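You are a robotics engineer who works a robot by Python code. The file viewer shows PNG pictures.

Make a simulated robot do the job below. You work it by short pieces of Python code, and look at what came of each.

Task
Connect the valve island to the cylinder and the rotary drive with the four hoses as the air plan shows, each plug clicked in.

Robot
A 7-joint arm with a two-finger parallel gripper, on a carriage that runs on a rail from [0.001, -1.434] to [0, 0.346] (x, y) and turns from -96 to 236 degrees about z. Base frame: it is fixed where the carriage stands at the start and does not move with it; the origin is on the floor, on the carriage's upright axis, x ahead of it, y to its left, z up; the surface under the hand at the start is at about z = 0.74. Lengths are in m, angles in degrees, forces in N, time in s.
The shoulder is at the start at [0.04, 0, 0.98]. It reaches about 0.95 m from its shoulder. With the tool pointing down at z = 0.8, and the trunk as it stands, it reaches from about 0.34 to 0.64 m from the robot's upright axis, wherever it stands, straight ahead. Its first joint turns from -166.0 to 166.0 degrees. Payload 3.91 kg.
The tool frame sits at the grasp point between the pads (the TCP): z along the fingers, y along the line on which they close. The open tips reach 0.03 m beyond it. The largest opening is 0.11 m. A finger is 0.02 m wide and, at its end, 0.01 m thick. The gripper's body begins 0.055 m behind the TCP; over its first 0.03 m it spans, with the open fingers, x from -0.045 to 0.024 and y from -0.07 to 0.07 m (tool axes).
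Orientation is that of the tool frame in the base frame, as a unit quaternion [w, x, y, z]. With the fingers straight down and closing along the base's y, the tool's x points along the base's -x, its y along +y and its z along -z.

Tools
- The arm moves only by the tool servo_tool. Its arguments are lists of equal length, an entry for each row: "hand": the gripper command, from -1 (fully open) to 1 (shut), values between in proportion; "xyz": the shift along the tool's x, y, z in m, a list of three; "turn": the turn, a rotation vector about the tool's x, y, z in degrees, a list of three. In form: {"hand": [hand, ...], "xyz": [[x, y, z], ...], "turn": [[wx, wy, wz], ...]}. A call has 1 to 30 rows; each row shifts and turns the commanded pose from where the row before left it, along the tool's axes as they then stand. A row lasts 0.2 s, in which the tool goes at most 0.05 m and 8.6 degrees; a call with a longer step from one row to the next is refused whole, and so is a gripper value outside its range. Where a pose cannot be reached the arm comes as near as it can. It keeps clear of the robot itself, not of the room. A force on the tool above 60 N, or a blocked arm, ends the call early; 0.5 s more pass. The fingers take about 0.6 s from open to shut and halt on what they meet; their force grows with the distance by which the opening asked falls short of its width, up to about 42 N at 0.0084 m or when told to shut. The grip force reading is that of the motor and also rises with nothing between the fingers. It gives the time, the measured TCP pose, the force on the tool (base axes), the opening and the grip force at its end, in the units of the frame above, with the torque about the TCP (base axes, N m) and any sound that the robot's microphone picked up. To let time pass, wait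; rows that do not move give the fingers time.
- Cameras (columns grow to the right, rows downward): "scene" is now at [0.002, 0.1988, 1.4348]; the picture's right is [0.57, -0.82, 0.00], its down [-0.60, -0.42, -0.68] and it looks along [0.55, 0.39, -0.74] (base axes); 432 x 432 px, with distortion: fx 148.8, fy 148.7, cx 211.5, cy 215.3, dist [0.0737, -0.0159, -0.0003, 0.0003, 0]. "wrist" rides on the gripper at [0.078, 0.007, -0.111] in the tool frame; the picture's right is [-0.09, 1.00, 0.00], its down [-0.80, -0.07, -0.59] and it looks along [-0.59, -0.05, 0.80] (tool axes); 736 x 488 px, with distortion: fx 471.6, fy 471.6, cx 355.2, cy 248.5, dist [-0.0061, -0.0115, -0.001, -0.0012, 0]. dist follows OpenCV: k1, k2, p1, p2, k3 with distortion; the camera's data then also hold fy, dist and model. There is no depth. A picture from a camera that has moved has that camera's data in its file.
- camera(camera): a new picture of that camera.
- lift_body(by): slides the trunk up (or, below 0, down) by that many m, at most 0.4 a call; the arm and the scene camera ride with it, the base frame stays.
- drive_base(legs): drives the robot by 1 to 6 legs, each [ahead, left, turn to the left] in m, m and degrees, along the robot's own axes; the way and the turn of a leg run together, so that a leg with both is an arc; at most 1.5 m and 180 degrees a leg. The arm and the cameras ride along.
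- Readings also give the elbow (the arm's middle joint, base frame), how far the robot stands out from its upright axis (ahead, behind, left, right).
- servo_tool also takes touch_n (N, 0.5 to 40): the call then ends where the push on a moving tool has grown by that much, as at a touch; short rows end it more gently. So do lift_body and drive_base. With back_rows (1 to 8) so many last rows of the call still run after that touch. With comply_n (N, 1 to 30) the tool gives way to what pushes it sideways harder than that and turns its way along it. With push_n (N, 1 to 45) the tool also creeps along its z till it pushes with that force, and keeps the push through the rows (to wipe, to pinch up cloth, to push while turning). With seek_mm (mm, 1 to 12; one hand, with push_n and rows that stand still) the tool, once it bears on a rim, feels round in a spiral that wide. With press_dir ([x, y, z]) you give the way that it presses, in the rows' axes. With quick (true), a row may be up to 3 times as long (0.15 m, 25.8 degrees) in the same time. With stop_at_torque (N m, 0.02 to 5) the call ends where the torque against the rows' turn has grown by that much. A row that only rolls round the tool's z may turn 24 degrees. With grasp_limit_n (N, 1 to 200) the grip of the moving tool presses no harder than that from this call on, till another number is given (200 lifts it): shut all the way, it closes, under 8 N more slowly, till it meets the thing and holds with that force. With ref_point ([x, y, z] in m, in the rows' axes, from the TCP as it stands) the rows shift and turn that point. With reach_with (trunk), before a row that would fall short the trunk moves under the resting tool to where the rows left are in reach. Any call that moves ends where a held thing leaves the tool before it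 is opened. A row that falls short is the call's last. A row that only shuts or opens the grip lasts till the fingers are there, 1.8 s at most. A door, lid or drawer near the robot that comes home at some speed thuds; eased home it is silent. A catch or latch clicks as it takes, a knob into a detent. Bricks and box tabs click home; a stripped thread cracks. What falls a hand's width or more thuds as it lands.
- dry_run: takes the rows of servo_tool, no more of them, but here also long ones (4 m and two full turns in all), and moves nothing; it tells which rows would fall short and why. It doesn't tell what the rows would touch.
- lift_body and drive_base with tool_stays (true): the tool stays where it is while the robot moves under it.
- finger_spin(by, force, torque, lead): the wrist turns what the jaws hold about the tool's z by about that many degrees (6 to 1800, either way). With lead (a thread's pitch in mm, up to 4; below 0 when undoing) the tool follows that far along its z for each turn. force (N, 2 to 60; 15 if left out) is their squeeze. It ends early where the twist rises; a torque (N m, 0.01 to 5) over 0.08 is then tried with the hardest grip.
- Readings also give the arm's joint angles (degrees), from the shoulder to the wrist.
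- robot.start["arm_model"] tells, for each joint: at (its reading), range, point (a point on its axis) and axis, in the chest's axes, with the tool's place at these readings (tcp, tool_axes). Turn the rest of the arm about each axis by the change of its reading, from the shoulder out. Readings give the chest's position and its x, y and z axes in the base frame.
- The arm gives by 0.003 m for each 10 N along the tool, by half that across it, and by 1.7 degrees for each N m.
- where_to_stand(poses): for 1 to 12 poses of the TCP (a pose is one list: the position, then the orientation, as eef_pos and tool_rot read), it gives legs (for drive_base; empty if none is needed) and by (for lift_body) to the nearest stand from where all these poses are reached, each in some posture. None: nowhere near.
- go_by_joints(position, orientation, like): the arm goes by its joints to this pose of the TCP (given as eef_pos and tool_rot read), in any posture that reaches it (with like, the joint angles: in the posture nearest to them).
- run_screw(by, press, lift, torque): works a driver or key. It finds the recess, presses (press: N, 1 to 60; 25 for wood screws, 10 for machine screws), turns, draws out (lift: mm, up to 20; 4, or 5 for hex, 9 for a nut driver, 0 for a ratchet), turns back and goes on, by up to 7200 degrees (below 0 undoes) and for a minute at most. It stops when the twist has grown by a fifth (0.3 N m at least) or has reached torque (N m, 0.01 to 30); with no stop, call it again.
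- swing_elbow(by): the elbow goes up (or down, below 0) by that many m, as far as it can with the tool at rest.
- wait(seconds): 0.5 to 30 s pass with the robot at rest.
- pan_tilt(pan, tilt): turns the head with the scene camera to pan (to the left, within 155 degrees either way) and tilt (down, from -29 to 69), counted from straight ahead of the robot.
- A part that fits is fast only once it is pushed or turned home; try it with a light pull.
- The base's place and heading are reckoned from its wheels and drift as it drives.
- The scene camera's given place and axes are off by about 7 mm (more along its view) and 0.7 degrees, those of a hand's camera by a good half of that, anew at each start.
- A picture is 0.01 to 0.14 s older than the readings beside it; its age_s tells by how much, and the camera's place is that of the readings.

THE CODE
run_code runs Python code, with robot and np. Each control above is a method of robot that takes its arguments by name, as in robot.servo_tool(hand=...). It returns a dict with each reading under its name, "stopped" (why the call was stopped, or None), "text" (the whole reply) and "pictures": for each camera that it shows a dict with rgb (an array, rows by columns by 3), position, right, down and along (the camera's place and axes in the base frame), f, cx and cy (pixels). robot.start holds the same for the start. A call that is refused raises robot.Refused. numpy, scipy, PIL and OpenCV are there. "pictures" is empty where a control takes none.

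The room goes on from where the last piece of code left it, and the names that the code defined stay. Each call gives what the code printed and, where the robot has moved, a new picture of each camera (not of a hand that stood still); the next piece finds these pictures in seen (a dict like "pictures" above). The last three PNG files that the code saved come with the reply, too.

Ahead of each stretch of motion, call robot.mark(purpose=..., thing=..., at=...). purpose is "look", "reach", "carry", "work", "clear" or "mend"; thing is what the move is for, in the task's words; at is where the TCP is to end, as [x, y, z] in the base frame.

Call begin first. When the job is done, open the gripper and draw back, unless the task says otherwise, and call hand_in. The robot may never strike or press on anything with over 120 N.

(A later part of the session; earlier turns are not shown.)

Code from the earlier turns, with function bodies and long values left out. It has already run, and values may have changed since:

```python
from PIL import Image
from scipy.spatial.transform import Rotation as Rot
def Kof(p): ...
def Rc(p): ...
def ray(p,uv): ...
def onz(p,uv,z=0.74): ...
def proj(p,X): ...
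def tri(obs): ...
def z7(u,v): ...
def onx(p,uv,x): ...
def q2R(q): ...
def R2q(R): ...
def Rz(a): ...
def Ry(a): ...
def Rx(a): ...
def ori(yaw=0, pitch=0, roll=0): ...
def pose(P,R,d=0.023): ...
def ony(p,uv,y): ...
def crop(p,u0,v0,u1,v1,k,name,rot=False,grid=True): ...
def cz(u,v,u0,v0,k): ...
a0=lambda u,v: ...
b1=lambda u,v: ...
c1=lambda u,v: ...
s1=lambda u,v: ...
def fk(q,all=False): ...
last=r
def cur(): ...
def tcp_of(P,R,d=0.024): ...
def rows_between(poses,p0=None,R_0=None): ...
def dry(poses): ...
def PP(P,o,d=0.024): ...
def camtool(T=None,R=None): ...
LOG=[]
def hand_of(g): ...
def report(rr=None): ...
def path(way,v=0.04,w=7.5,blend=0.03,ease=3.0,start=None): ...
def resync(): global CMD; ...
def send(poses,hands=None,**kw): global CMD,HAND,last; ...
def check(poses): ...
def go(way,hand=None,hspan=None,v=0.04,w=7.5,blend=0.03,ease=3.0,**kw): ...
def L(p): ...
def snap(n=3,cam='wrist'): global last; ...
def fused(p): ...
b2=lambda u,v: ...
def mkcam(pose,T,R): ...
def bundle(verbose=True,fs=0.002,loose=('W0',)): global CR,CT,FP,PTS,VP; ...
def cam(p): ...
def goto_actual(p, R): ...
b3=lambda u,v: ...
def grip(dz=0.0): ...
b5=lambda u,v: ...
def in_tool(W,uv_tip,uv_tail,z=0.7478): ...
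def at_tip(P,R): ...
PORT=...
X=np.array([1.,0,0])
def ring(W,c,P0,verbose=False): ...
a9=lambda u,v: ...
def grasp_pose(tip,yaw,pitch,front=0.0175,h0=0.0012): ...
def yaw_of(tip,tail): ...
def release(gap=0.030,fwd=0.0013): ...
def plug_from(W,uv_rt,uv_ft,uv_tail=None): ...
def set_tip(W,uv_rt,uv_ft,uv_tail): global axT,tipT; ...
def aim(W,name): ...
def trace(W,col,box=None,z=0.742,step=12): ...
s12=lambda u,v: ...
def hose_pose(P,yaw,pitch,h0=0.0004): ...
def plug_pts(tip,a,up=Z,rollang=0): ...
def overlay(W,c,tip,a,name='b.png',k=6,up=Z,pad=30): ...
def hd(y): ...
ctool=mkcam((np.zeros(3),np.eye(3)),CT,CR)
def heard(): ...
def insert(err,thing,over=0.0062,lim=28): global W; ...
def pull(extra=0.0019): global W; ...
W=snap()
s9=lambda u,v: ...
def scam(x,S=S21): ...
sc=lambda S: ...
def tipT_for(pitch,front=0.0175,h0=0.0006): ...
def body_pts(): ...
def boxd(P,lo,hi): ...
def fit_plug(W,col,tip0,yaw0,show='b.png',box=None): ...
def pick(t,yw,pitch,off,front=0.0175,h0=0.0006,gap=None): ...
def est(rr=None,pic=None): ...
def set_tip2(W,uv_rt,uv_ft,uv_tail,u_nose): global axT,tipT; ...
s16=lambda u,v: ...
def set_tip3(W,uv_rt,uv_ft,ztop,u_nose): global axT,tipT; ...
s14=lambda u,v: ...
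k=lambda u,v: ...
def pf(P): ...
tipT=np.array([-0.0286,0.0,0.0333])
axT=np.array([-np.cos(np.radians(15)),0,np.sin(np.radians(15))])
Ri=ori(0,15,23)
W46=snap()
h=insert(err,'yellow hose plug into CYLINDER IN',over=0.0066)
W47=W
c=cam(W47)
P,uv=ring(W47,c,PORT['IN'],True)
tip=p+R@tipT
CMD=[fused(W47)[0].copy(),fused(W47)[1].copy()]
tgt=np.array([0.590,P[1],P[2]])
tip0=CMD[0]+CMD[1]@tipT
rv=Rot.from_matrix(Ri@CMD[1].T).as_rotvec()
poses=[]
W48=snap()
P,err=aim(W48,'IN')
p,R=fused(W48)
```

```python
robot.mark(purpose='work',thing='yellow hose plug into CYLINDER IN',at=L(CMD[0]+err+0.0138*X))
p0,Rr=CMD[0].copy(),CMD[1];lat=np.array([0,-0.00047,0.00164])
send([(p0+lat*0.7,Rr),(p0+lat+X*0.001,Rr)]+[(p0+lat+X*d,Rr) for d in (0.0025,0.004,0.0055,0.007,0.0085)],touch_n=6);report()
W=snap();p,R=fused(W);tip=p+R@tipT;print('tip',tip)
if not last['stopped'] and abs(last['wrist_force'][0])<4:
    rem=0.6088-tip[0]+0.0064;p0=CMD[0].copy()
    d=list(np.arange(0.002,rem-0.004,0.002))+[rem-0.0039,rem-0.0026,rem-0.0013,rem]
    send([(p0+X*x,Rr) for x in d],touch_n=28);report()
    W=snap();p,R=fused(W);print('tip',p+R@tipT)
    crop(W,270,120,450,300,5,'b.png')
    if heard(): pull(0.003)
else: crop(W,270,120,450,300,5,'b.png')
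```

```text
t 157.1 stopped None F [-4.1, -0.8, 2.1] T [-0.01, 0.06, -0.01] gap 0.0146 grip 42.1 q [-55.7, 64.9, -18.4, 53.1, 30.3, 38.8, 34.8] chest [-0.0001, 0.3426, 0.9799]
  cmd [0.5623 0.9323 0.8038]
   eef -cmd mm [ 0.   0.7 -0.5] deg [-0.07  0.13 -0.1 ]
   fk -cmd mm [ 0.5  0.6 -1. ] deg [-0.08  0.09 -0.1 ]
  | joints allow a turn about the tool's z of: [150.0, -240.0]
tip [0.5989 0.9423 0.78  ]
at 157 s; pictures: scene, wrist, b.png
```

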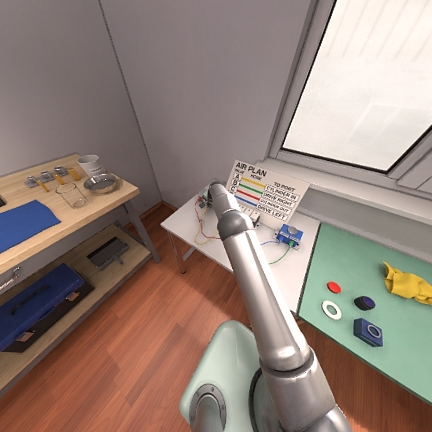

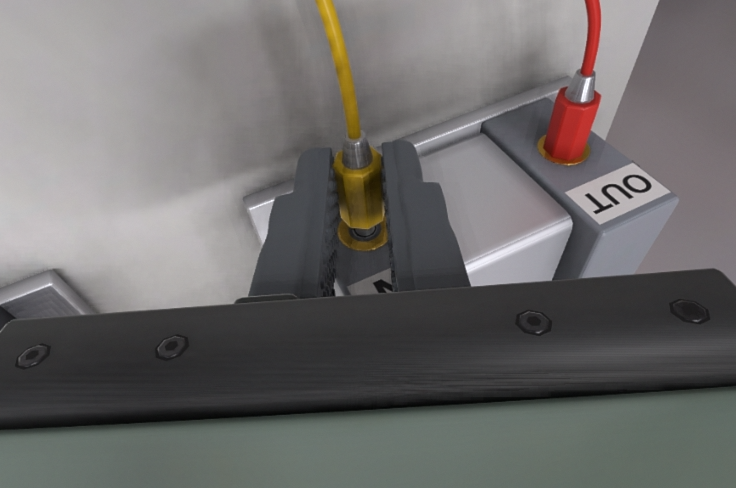

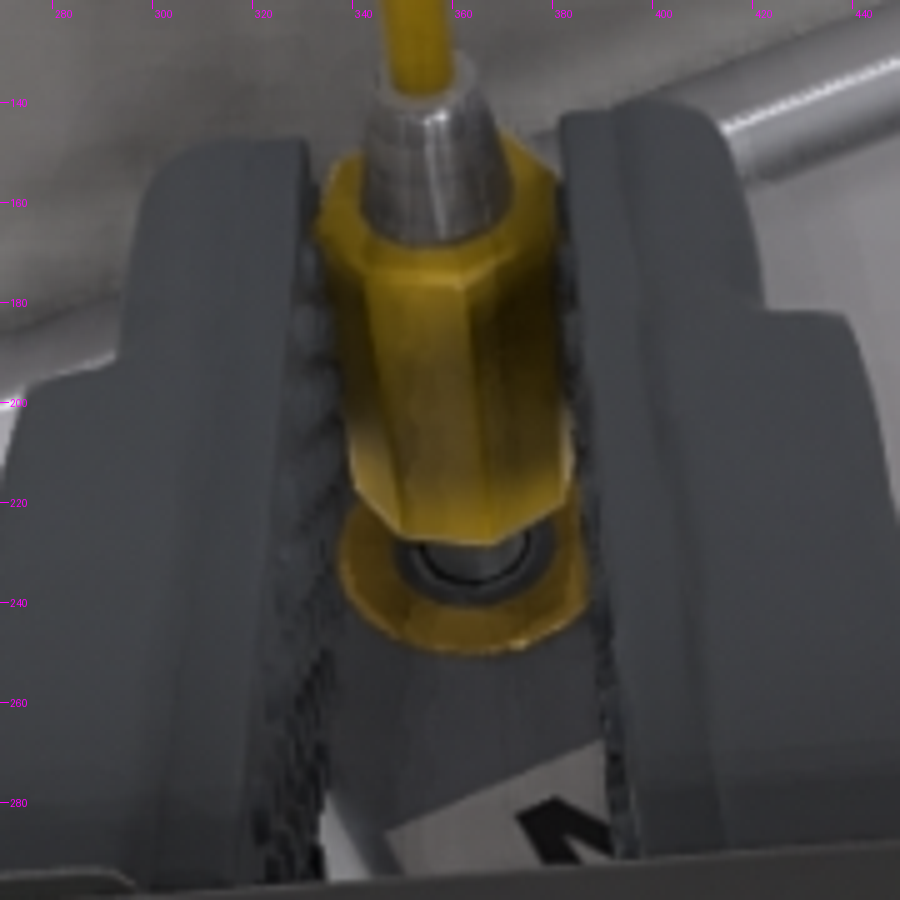

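```python
rem=0.6085-tip[0]+0.0052;p0=CMD[0].copy()
d=list(np.arange(0.002,rem-0.0045,0.002))+[rem-0.0039,rem-0.0026,rem-0.0013,rem]
send([(p0+X*x,Rr) for x in d],touch_n=26);report()
W=snap();p,R=fused(W);print('tip',p+R@tipT)
crop(W,270,120,450,300,5,'b.png')
if heard(): pull(0.0036)
```

```text
t 159.2 stopped None F [-16.7, -5.7, 2.0] T [-0.11, 0.27, 0.03] gap 0.0146 grip 41.9 q [-54.4, 66.6, -18.2, 49.3, 30.1, 41.3, 34.9] chest [-0.0019, 0.3427, 0.9799]
  cmd [0.5771 0.9323 0.8038]
   eef -cmd mm [-4.8 -0.5 -1. ] deg [-0.22  0.66  0.23]
   fk -cmd mm [-4.8  0.9 -0.9] deg [-0.19  0.7   0.23]
  | joints allow a turn about the tool's z of: [150.0, -240.0]
  | heard: snap
tip [0.6079 0.9417 0.7795]
t 160.4 stopped None F [2.6, 2.8, -0.2] T [0.07, 0.02, 0.1] gap 0.0146 grip 41.8 q [-54.8, 65.7, -18.1, 51.4, 30.1, 39.2, 34.5] chest [0.0002, 0.3427, 0.9798]
  cmd [0.5684 0.9323 0.8038]
   eef -cmd mm [ 3.5 -0.7 -1.5] deg [ 0.15 -0.25 -0.03]
   fk -cmd mm [ 2.7 -0.2 -0.9] deg [ 0.18 -0.24  0.03]
  | mean force: [2.34, 2.28, -0.16]
  | joints allow a turn about the tool's z of: [150.0, -240.0]
tip after pull [0.6075 0.9414 0.7801]
at 160 s; pictures: scene, wrist, b.png, c.png
```

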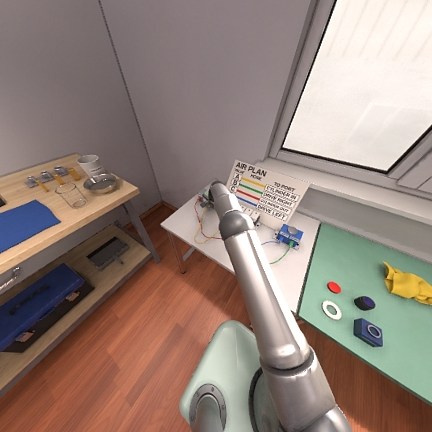

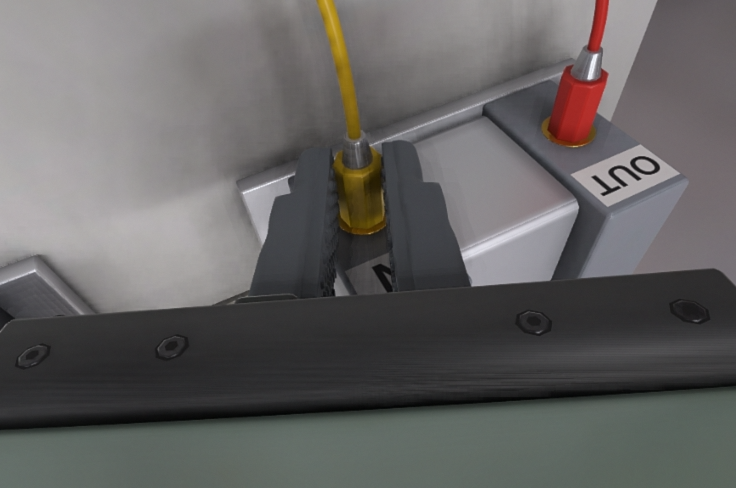

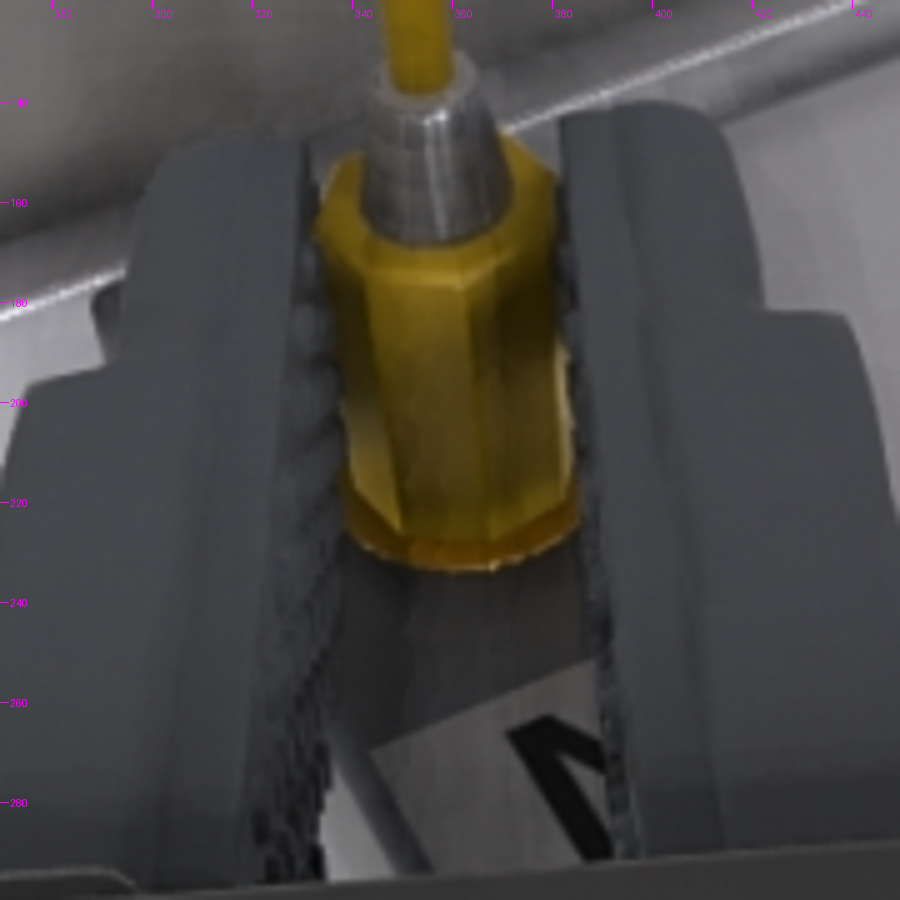

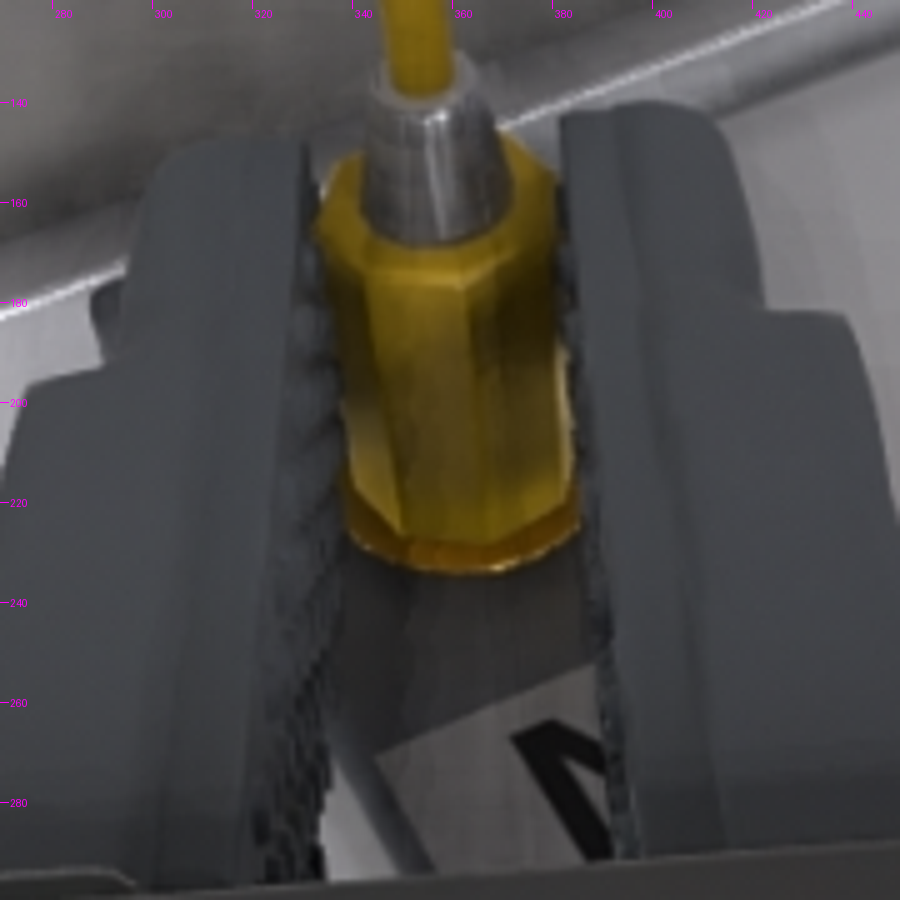

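```python
p0,Rr=CMD[0].copy(),CMD[1]
send([(p0-X*0.0016,Rr)]*4);report()
W=snap();p,R=fused(W);tip=p+R@tipT;print('tip',tip);crop(W,270,120,450,300,4,'c.png')
if tip[0]>0.6062 and last['wrist_force'][0]>3 and not heard():
    zt=CMD[1][:,2];fin=np.array([0.47,0.74,1.05])
    robot.mark(purpose='clear',thing='yellow hose plug in CYLINDER IN',at=L(fin))
    release(0.030,fwd=0.0028)
    go([(CMD[0]-zt*0.05+np.array([-0.006,0,0.005]),CMD[1]),(fin,ori(0,0,0))],hand=-1,hspan=(1.15,1.9),v=0.035,blend=0.025)
    W50=snap();S50=snap(5,'scene')
    Image.fromarray(W50['rgb'][0:300]).rotate(180).resize((1840,750),Image.BICUBIC).save('a.png')
    crop(S50,150,150,380,345,6,'b.png',grid=False)
```

```text
t 161.3 stopped None F [4.8, 3.3, 0.0] T [0.08, -0.04, 0.05] gap 0.0146 grip 41.5 q [-54.9, 65.6, -18.2, 51.6, 30.1, 38.9, 34.5] chest [0.0004, 0.3427, 0.9798]
  cmd [0.5668 0.9323 0.8038]
   eef -cmd mm [ 3.9  0.2 -0.4] deg [ 0.15 -0.36 -0.05]
   fk -cmd mm [ 4.6 -0.1 -0.4] deg [ 0.23 -0.48 -0.02]
  | mean force: [4.85, 3.26, -0.44]
  | joints allow a turn about the tool's z of: [150.0, -240.0]
tip [0.6071 0.9419 0.781 ]
released gap 0.0306 [-0.6, 0.0, -0.9] []
t 165.2 stopped None F [-0.4, 0.0, -0.7] T [-0.01, 0.02, -0.01] gap 0.1099 grip 0.1 q [-60.0, 32.4, -27.3, 71.6, 14.2, 78.9, 33.6] chest [-0.0007, 0.3435, 0.981]
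  cmd [0.47 0.74 1.05]
   eef -cmd mm [-1.1  0.2 -2.4] deg [ 0.   -0.46 -0.11]
   fk -cmd mm [-0.6  0.7 -1.9] deg [-0.   -0.5  -0.11]
  | joints allow a turn about the tool's z of: [160.0, -220.0]
at 165 s; pictures: scene, wrist, c.png, a.png, b.png
```

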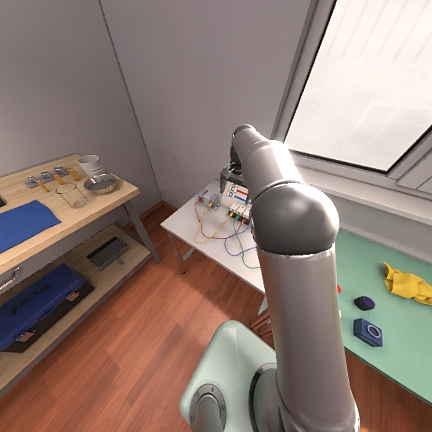

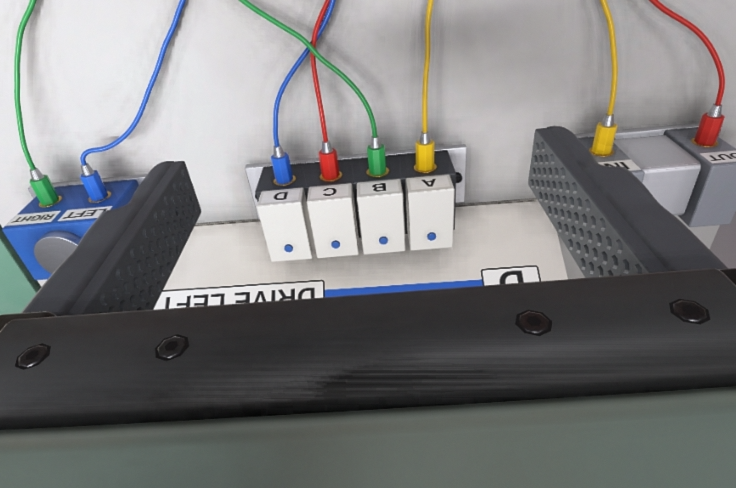

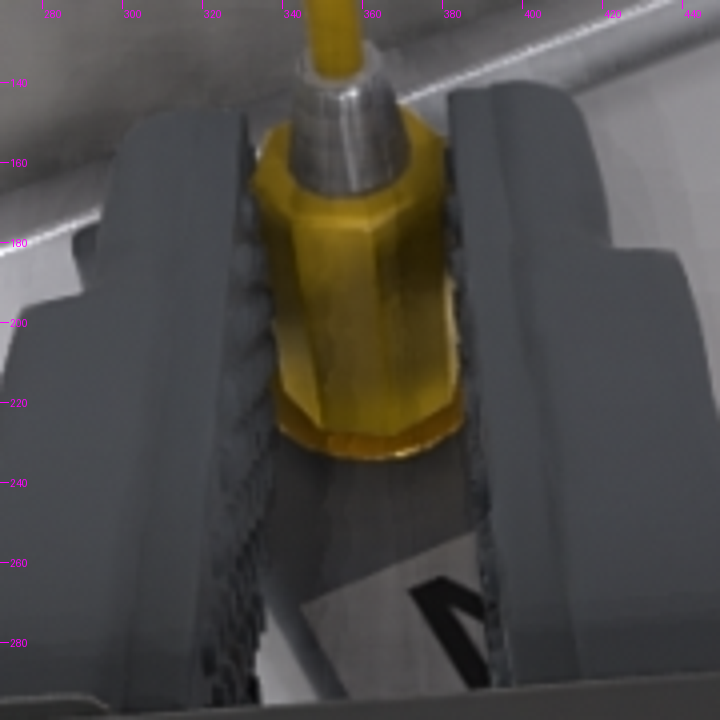

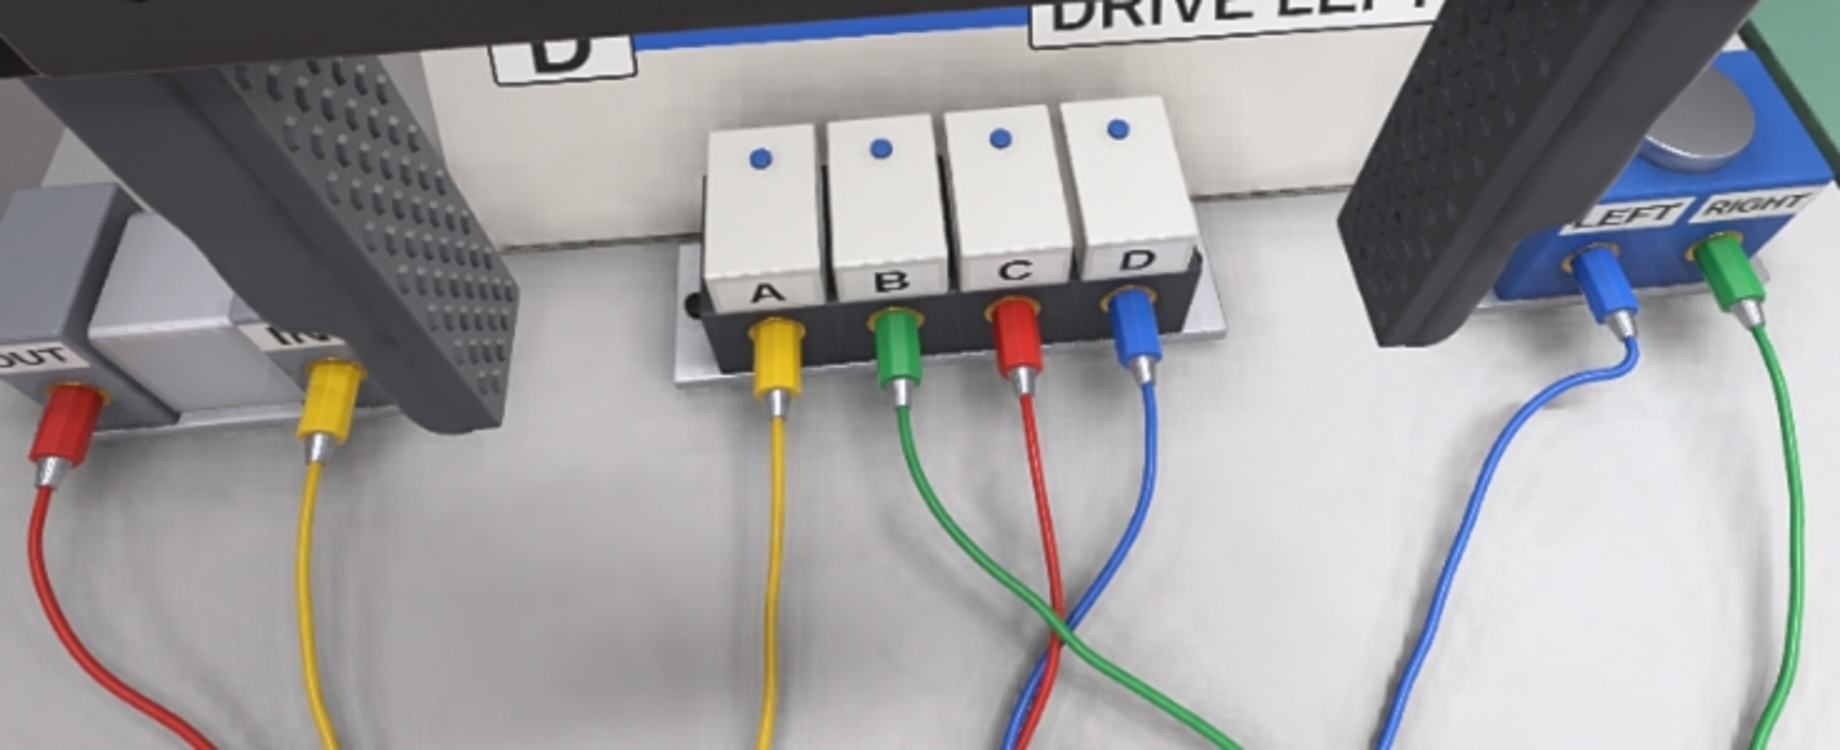

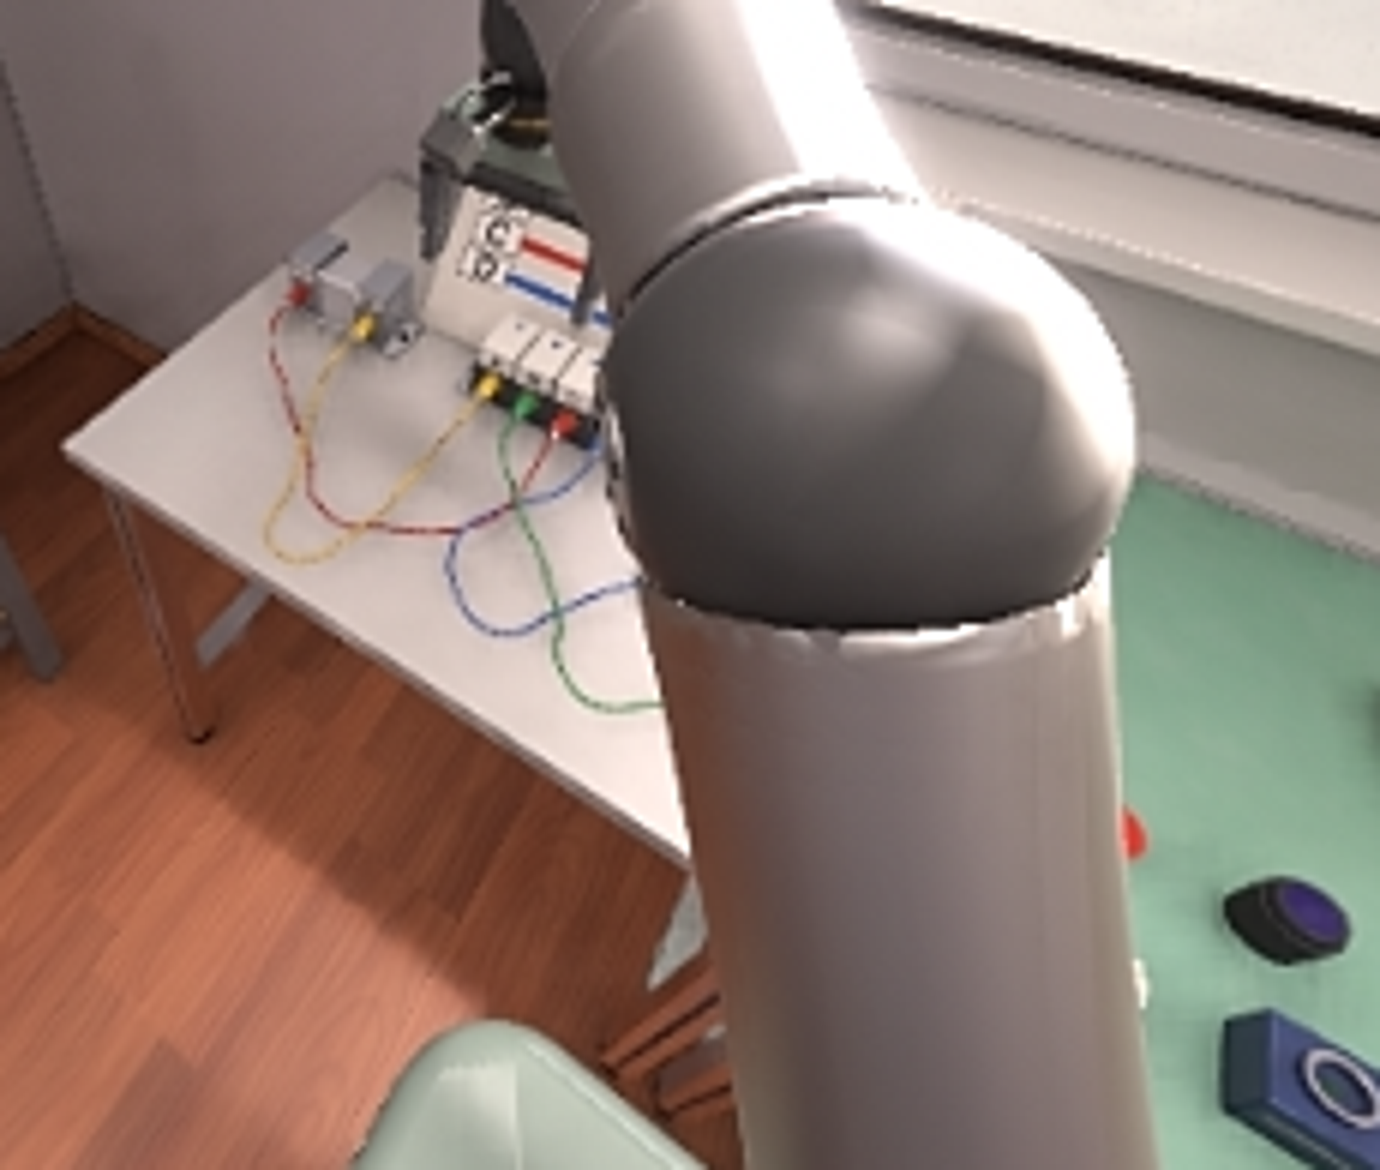

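```python
c=cam(W50);tiles=[]
for n in ['OUT','IN','A','B','C','D','L','R']:
    u,v=proj(c,PORT[n]-0.012*X)[0];u0=int(np.clip(u-28,0,736-56));v0=int(v-36)
    tiles.append(np.array(Image.fromarray(W50['rgb'][v0:v0+72,u0:u0+56]).rotate(180).resize((392,504),Image.BICUBIC)))
Image.fromarray(np.vstack([np.hstack(tiles[:4]),np.hstack(tiles[4:])])).save('a.png')
print([ (l[1]['time_s'],x) for l in LOG for x in l[1]['text'].split('\n') if 'heard' in x])
```

```text
[(20.2, 'heard: snap'), (53.9, 'heard: snap'), (70.5, 'heard: snap'), (90.7, 'heard: snap'), (108.4, 'heard: snap'), (121.1, 'heard: snap'), (136.5, 'heard: snap'), (159.2, 'heard: snap')]
at 165 s; pictures: a.png
```

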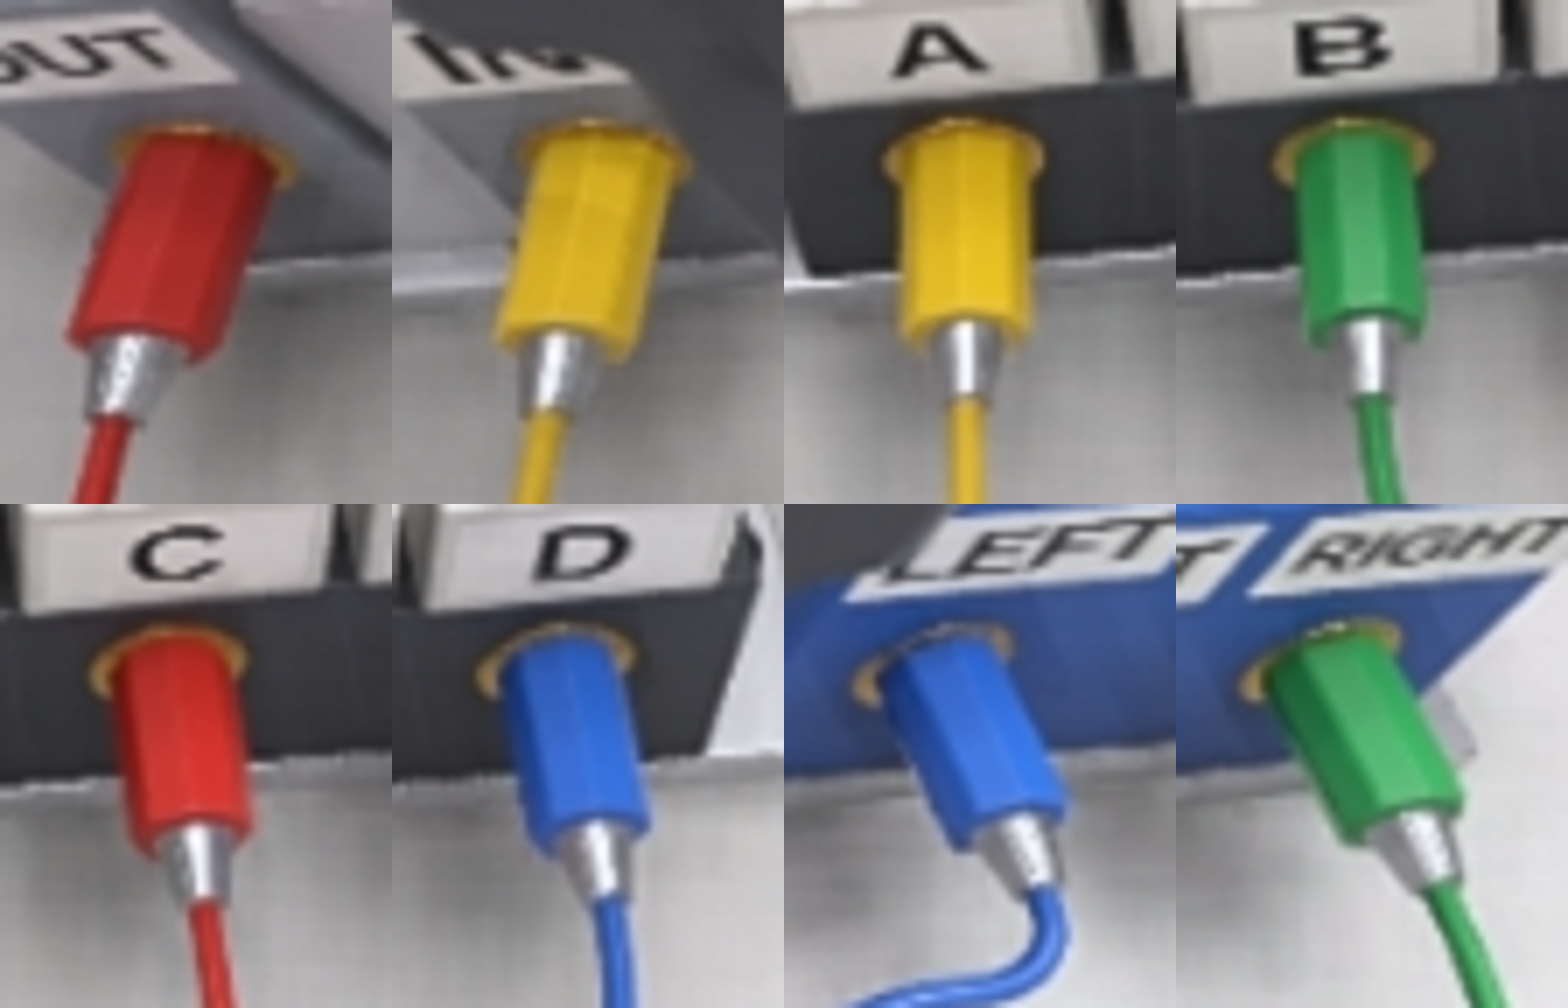

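Request:
hand_in()

```text
Handed in.
```

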